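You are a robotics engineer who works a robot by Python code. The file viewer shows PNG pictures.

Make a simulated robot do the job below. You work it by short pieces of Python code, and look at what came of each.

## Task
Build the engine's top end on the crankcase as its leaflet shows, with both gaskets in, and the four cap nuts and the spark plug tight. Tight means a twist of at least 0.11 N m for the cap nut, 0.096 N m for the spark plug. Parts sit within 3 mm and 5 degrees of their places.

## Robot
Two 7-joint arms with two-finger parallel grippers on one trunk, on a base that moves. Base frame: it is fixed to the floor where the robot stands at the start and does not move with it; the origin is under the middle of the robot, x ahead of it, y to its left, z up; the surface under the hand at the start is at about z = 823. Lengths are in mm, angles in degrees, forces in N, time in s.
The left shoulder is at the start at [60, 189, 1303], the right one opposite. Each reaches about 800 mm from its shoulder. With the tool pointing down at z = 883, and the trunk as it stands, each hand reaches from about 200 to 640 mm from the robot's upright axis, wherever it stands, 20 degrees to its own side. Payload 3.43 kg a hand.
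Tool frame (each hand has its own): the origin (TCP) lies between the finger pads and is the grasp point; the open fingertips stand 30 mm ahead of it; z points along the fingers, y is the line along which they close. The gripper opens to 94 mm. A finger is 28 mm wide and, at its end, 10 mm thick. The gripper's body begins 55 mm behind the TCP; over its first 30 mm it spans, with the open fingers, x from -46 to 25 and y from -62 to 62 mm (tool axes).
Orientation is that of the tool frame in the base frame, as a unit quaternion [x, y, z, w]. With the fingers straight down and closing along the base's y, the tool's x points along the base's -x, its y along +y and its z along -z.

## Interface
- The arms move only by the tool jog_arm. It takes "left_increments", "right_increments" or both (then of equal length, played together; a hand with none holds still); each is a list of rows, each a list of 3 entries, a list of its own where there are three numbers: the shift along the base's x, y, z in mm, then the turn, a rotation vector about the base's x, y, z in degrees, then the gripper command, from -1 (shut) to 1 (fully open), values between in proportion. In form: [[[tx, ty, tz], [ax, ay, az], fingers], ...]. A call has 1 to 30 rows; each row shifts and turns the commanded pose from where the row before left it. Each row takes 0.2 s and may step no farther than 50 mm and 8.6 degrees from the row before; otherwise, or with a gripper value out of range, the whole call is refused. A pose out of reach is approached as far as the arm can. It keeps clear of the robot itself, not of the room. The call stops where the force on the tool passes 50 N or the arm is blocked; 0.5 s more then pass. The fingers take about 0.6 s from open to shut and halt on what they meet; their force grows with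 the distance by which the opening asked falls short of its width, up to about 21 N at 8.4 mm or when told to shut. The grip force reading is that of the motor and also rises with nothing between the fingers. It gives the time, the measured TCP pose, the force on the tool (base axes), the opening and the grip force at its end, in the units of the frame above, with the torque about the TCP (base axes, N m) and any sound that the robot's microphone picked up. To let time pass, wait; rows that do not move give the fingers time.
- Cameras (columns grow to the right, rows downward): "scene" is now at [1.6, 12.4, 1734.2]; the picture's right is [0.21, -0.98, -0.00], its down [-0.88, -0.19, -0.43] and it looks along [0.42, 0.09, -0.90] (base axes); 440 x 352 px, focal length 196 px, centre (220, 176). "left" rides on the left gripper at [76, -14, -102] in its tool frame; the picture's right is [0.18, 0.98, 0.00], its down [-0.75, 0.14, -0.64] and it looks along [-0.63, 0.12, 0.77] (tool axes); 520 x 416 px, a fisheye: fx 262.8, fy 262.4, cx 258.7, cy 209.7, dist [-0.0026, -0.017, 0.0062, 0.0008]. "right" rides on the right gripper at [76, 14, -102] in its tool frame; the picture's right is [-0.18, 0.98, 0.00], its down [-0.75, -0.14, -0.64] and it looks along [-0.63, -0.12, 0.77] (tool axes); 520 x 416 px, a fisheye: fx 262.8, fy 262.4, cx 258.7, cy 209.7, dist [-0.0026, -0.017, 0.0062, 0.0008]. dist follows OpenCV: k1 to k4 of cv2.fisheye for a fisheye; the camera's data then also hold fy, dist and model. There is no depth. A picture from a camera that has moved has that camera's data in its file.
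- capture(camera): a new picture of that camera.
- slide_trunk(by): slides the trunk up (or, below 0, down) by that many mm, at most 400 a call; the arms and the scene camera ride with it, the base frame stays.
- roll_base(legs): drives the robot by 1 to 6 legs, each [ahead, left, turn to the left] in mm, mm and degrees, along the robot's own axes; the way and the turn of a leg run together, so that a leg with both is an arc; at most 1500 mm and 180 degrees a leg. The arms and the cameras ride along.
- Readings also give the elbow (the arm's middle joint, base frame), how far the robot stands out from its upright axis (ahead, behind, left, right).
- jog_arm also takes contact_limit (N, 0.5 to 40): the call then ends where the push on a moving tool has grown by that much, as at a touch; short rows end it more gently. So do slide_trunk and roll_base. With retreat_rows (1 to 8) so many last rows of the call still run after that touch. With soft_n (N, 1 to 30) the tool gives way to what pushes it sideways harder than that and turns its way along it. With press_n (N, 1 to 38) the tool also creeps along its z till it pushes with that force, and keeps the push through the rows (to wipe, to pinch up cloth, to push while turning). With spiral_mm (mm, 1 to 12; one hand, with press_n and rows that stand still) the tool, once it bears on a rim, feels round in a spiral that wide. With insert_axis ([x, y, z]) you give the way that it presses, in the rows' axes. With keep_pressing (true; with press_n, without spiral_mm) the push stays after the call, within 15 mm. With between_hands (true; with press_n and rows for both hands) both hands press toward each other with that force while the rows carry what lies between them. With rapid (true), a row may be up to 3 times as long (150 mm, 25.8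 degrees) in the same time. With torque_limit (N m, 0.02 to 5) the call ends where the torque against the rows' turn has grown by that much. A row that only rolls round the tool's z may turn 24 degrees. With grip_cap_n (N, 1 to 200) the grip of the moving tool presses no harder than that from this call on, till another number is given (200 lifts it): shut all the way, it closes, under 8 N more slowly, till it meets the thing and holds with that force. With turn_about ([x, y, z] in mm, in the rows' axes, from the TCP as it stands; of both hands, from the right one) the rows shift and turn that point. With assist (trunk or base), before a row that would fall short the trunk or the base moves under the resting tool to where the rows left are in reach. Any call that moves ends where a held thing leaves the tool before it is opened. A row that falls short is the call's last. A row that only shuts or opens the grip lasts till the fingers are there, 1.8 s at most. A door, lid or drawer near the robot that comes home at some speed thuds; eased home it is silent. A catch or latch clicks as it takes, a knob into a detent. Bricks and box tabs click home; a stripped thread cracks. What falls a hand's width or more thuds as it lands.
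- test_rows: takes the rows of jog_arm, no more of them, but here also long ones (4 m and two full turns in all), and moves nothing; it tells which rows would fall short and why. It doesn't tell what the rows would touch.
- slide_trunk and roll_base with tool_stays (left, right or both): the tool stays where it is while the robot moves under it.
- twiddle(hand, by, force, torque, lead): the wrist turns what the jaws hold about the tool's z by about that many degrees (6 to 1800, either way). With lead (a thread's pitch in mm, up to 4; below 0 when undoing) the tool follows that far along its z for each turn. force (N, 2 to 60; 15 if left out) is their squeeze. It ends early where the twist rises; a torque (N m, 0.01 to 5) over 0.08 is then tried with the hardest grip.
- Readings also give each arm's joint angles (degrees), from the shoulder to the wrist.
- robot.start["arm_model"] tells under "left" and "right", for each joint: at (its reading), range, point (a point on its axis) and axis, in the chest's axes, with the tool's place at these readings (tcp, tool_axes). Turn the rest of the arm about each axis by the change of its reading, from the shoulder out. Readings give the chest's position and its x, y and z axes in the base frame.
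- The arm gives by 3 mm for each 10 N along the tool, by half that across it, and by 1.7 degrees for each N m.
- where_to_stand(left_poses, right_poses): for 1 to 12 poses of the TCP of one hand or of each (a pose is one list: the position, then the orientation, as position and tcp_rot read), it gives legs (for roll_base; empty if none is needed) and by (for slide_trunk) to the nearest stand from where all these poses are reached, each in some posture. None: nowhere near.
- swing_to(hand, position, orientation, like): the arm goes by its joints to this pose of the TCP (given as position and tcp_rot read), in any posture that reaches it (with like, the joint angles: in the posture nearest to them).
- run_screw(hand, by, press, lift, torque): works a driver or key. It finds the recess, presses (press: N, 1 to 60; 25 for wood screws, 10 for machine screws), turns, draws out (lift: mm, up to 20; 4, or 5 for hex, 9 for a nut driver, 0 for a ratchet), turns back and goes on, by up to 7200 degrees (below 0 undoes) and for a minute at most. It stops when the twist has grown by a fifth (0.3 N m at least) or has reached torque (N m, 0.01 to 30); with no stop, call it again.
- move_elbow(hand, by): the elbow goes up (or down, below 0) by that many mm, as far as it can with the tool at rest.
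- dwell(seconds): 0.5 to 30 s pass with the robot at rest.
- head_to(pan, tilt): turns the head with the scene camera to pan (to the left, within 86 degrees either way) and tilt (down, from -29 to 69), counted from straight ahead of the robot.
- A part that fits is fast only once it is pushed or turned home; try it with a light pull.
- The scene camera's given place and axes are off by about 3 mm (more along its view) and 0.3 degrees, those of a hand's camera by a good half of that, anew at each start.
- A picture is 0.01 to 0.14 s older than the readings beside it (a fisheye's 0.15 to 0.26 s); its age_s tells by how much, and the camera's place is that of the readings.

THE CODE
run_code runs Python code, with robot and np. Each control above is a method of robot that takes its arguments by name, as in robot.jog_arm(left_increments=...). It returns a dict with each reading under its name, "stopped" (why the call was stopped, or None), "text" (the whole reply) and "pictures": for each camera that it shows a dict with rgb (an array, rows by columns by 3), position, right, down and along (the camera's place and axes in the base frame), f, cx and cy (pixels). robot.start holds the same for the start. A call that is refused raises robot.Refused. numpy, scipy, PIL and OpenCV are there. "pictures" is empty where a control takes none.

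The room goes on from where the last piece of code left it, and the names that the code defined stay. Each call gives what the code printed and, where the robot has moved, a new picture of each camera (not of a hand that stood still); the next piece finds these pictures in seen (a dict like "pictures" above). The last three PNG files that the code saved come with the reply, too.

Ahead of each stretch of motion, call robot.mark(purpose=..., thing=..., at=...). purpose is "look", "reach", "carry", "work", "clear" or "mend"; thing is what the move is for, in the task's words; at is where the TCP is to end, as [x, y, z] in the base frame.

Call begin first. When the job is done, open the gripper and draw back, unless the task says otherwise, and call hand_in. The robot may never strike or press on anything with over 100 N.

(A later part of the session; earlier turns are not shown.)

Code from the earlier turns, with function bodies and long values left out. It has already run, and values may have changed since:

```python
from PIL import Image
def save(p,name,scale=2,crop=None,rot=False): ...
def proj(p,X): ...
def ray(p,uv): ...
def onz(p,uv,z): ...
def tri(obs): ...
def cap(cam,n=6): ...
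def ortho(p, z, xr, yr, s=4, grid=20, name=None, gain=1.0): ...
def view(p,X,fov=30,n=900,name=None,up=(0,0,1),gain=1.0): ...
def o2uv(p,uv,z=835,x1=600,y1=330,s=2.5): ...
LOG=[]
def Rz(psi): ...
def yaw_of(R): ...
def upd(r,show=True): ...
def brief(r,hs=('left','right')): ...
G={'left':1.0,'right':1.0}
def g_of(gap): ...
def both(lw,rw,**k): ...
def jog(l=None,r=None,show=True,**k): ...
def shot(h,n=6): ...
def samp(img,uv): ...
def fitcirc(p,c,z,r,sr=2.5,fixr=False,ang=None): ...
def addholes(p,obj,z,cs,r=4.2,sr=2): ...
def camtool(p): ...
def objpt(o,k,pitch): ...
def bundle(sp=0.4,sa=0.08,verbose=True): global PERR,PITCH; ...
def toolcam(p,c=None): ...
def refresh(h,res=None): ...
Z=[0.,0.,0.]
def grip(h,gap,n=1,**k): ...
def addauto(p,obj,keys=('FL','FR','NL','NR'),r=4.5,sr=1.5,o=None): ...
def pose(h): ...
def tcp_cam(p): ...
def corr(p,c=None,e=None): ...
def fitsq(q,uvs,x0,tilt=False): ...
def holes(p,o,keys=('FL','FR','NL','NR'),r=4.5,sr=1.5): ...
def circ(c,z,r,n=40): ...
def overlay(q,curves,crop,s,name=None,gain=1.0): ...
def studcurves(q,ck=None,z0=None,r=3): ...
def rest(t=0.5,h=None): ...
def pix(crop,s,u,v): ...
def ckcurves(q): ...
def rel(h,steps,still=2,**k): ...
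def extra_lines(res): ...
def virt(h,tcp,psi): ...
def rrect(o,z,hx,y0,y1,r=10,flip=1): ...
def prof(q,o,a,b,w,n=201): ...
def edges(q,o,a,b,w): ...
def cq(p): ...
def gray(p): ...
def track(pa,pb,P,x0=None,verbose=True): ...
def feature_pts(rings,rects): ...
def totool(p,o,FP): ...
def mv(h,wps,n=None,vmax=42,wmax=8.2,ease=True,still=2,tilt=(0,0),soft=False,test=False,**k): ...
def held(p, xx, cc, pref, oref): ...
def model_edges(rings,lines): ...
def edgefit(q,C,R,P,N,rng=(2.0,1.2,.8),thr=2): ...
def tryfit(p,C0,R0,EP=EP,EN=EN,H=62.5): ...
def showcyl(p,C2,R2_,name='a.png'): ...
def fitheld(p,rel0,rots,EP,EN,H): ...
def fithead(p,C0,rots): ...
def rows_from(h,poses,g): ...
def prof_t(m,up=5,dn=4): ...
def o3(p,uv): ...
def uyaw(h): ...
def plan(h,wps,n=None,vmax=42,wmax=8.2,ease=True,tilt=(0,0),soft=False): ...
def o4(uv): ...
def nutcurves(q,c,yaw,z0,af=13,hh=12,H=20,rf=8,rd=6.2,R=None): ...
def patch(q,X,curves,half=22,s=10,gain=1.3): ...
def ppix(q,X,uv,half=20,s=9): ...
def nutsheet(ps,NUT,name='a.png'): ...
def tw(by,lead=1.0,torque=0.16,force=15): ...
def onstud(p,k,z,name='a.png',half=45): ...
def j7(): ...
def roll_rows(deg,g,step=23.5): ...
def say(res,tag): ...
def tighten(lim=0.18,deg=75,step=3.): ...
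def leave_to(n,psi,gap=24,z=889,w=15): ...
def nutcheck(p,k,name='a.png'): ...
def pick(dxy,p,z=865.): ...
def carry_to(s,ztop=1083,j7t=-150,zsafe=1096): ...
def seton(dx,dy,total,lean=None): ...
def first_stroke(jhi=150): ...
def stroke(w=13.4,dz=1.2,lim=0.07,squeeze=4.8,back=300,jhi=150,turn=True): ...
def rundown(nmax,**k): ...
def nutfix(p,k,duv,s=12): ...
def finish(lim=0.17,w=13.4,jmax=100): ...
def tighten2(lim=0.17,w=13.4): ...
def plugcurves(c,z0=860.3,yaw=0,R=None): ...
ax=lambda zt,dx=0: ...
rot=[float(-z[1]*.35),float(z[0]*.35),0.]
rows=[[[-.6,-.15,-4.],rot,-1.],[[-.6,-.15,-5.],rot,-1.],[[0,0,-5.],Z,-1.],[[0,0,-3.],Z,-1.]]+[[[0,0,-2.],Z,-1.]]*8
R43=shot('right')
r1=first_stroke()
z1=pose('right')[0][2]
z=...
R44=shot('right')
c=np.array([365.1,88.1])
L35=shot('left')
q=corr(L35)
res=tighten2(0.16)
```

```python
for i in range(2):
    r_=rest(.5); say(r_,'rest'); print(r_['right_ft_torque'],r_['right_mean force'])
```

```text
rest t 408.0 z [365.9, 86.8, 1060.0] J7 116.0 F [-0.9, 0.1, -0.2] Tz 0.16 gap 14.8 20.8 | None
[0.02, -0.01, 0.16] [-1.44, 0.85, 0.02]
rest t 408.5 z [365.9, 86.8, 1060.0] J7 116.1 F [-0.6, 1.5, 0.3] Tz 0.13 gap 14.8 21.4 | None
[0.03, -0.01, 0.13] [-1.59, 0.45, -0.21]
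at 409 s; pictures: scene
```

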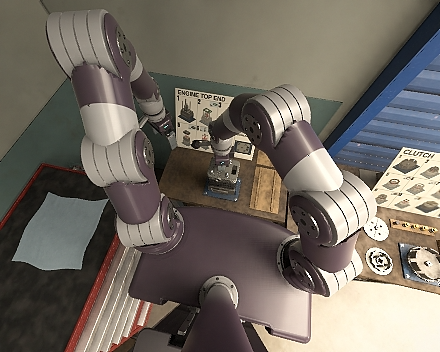

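```python
a=j7(); res=jog(None,[[Z,[0.,0.,-3.],-1.]]*5+[[Z,Z,-1.]],show=False,torque_limit=0.1); say(res,'more %.1f'%(j7()-a))
```

```text
more 5.4 t 409.6 z [366.0, 86.6, 1060.0] J7 121.5 F [-1.4, 0.3, -0.4] Tz -0.09 gap 14.9 20.6 | stopped in row 4 (right hand): the torque grew by the amount asked; the commanded pose is now the measured one
at 410 s; pictures: scene, right
```

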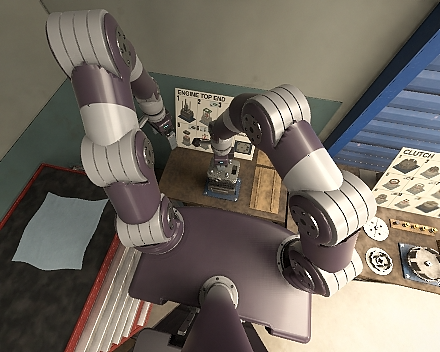

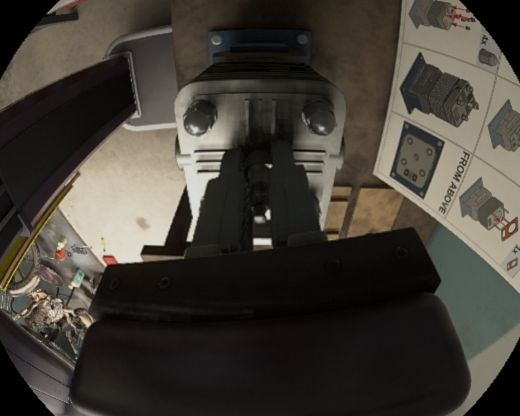

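```python
robot.mark(purpose='clear',thing='spark plug',at=[400,-150,1140])
p=pose('right')[0]; y=uyaw('right'); G['right']=g_of(30)
rows=[[Z,Z,g_of(30)]]+plan('right',[(p+[0,0,35],y,None),(p+[0,-4,68],y+8,g_of(45)),([380,-20,1150],-25,1),([400,-150,1140],25,1)],vmax=40)+[[Z,Z,1.]]*2
t=robot.test_rows(right_increments=rows)['text']; print(len(rows),t)
if 'every row' in t:
    res=jog(None,rows); extra_lines(res)
    R45=shot('right',10); L36=shot('left',10); S4=cap('scene',10)
    view(corr(R45),[365,75,985],42,900,'a.png',gain=1.5); view(corr(L36),[365,85,1000],48,900,'b.png',gain=1.2); view(S4,[420,60,900],34,900,'c.png',gain=1.2)
print([l_['text'] for l_ in LOG if 'sound' in l_.get('text','') or 'heard' in l_.get('text','')])
```

```text
20 every row is in reach
t 414.1 stopped: None
  left [403.9, 318.6, 1125.8] yaw -31.9 lean [-0.09  0.5 ] F [-0.6, 0.2, 0.0] T [-0.01, -0.01, 0.01] gap 94.1 gf 0.0
  right [399.8, -150.0, 1139.2] yaw 25.5 lean [-0.27  0.17] F [0.2, 0.0, 0.9] T [0.02, 0.0, 0.03] gap 92.2 gf 0.0
[]
at 414 s; pictures: scene, right, a.png, b.png, c.png
```

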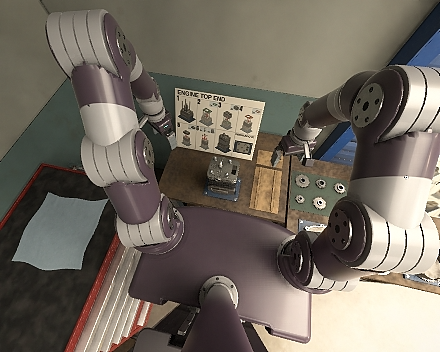

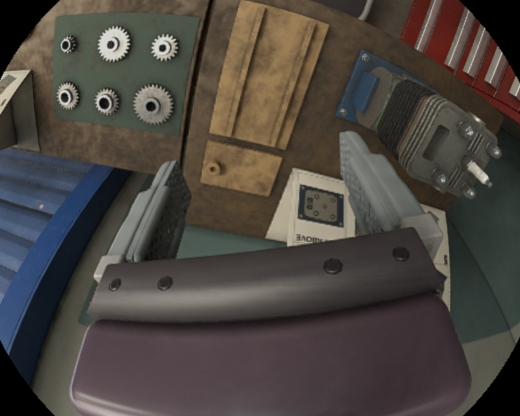

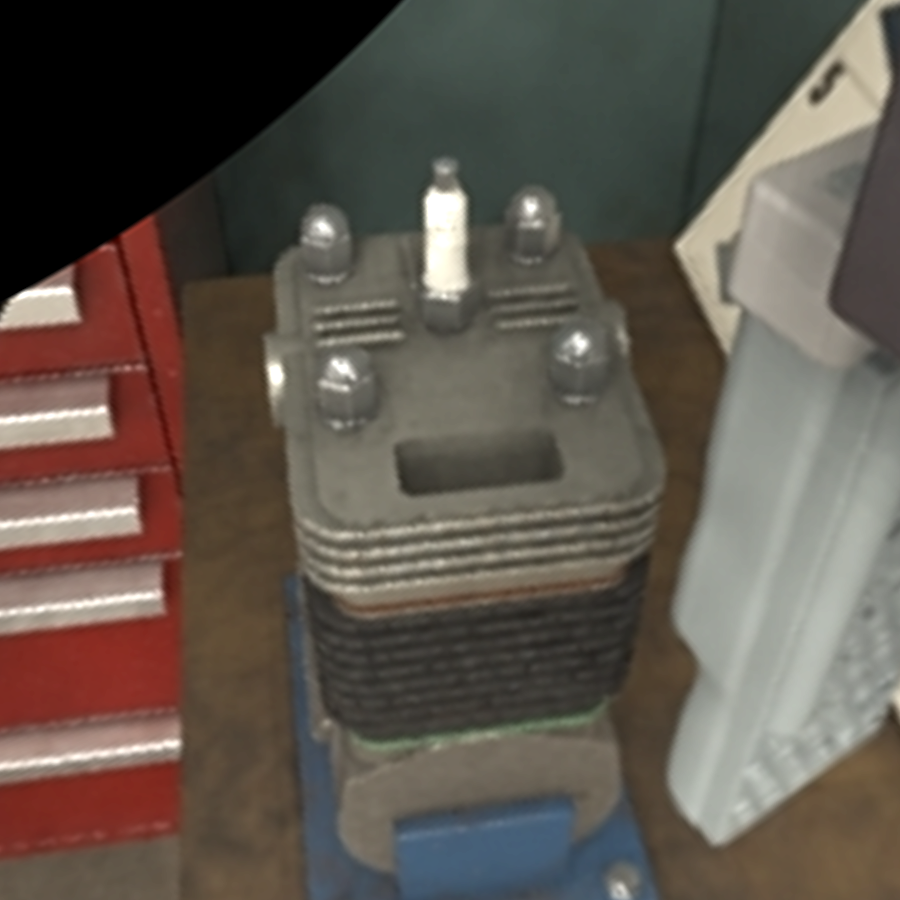

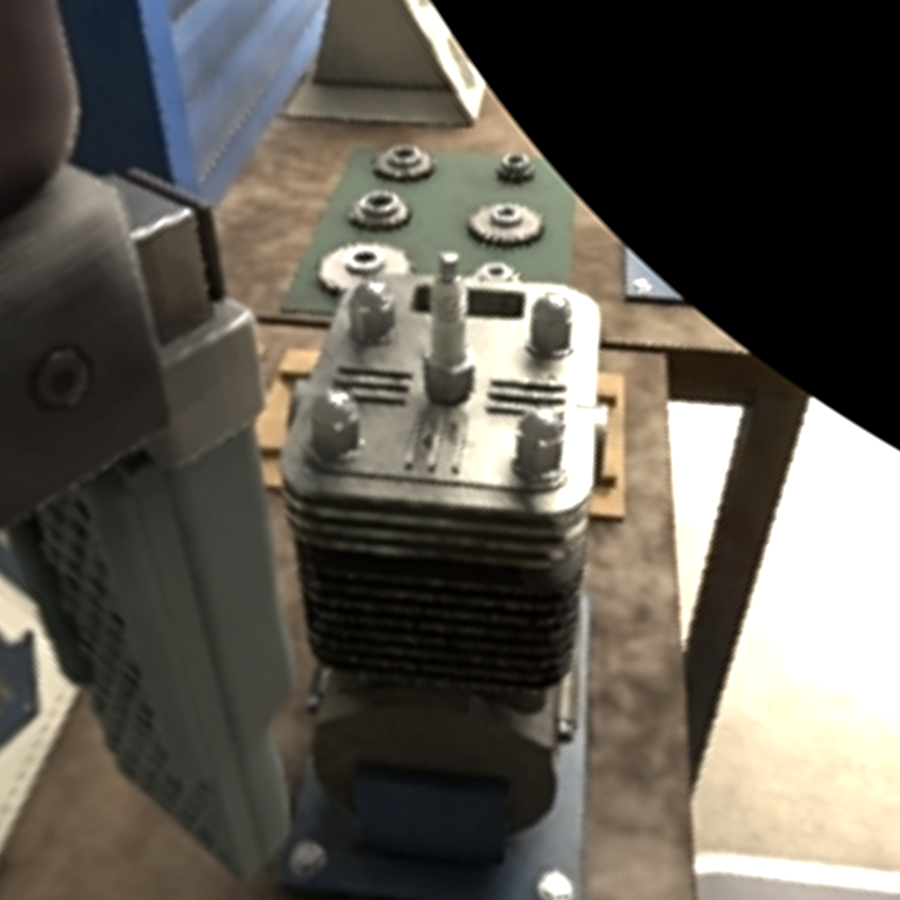

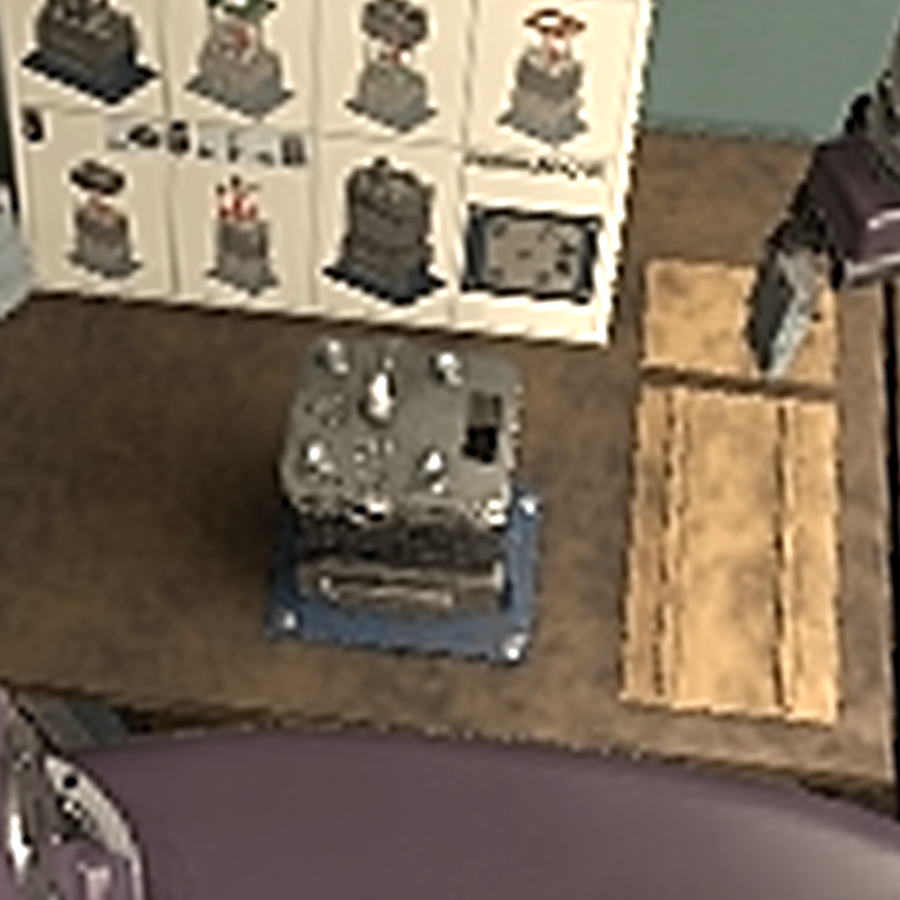

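Request:
hand_in()

```text
Handed in.
```

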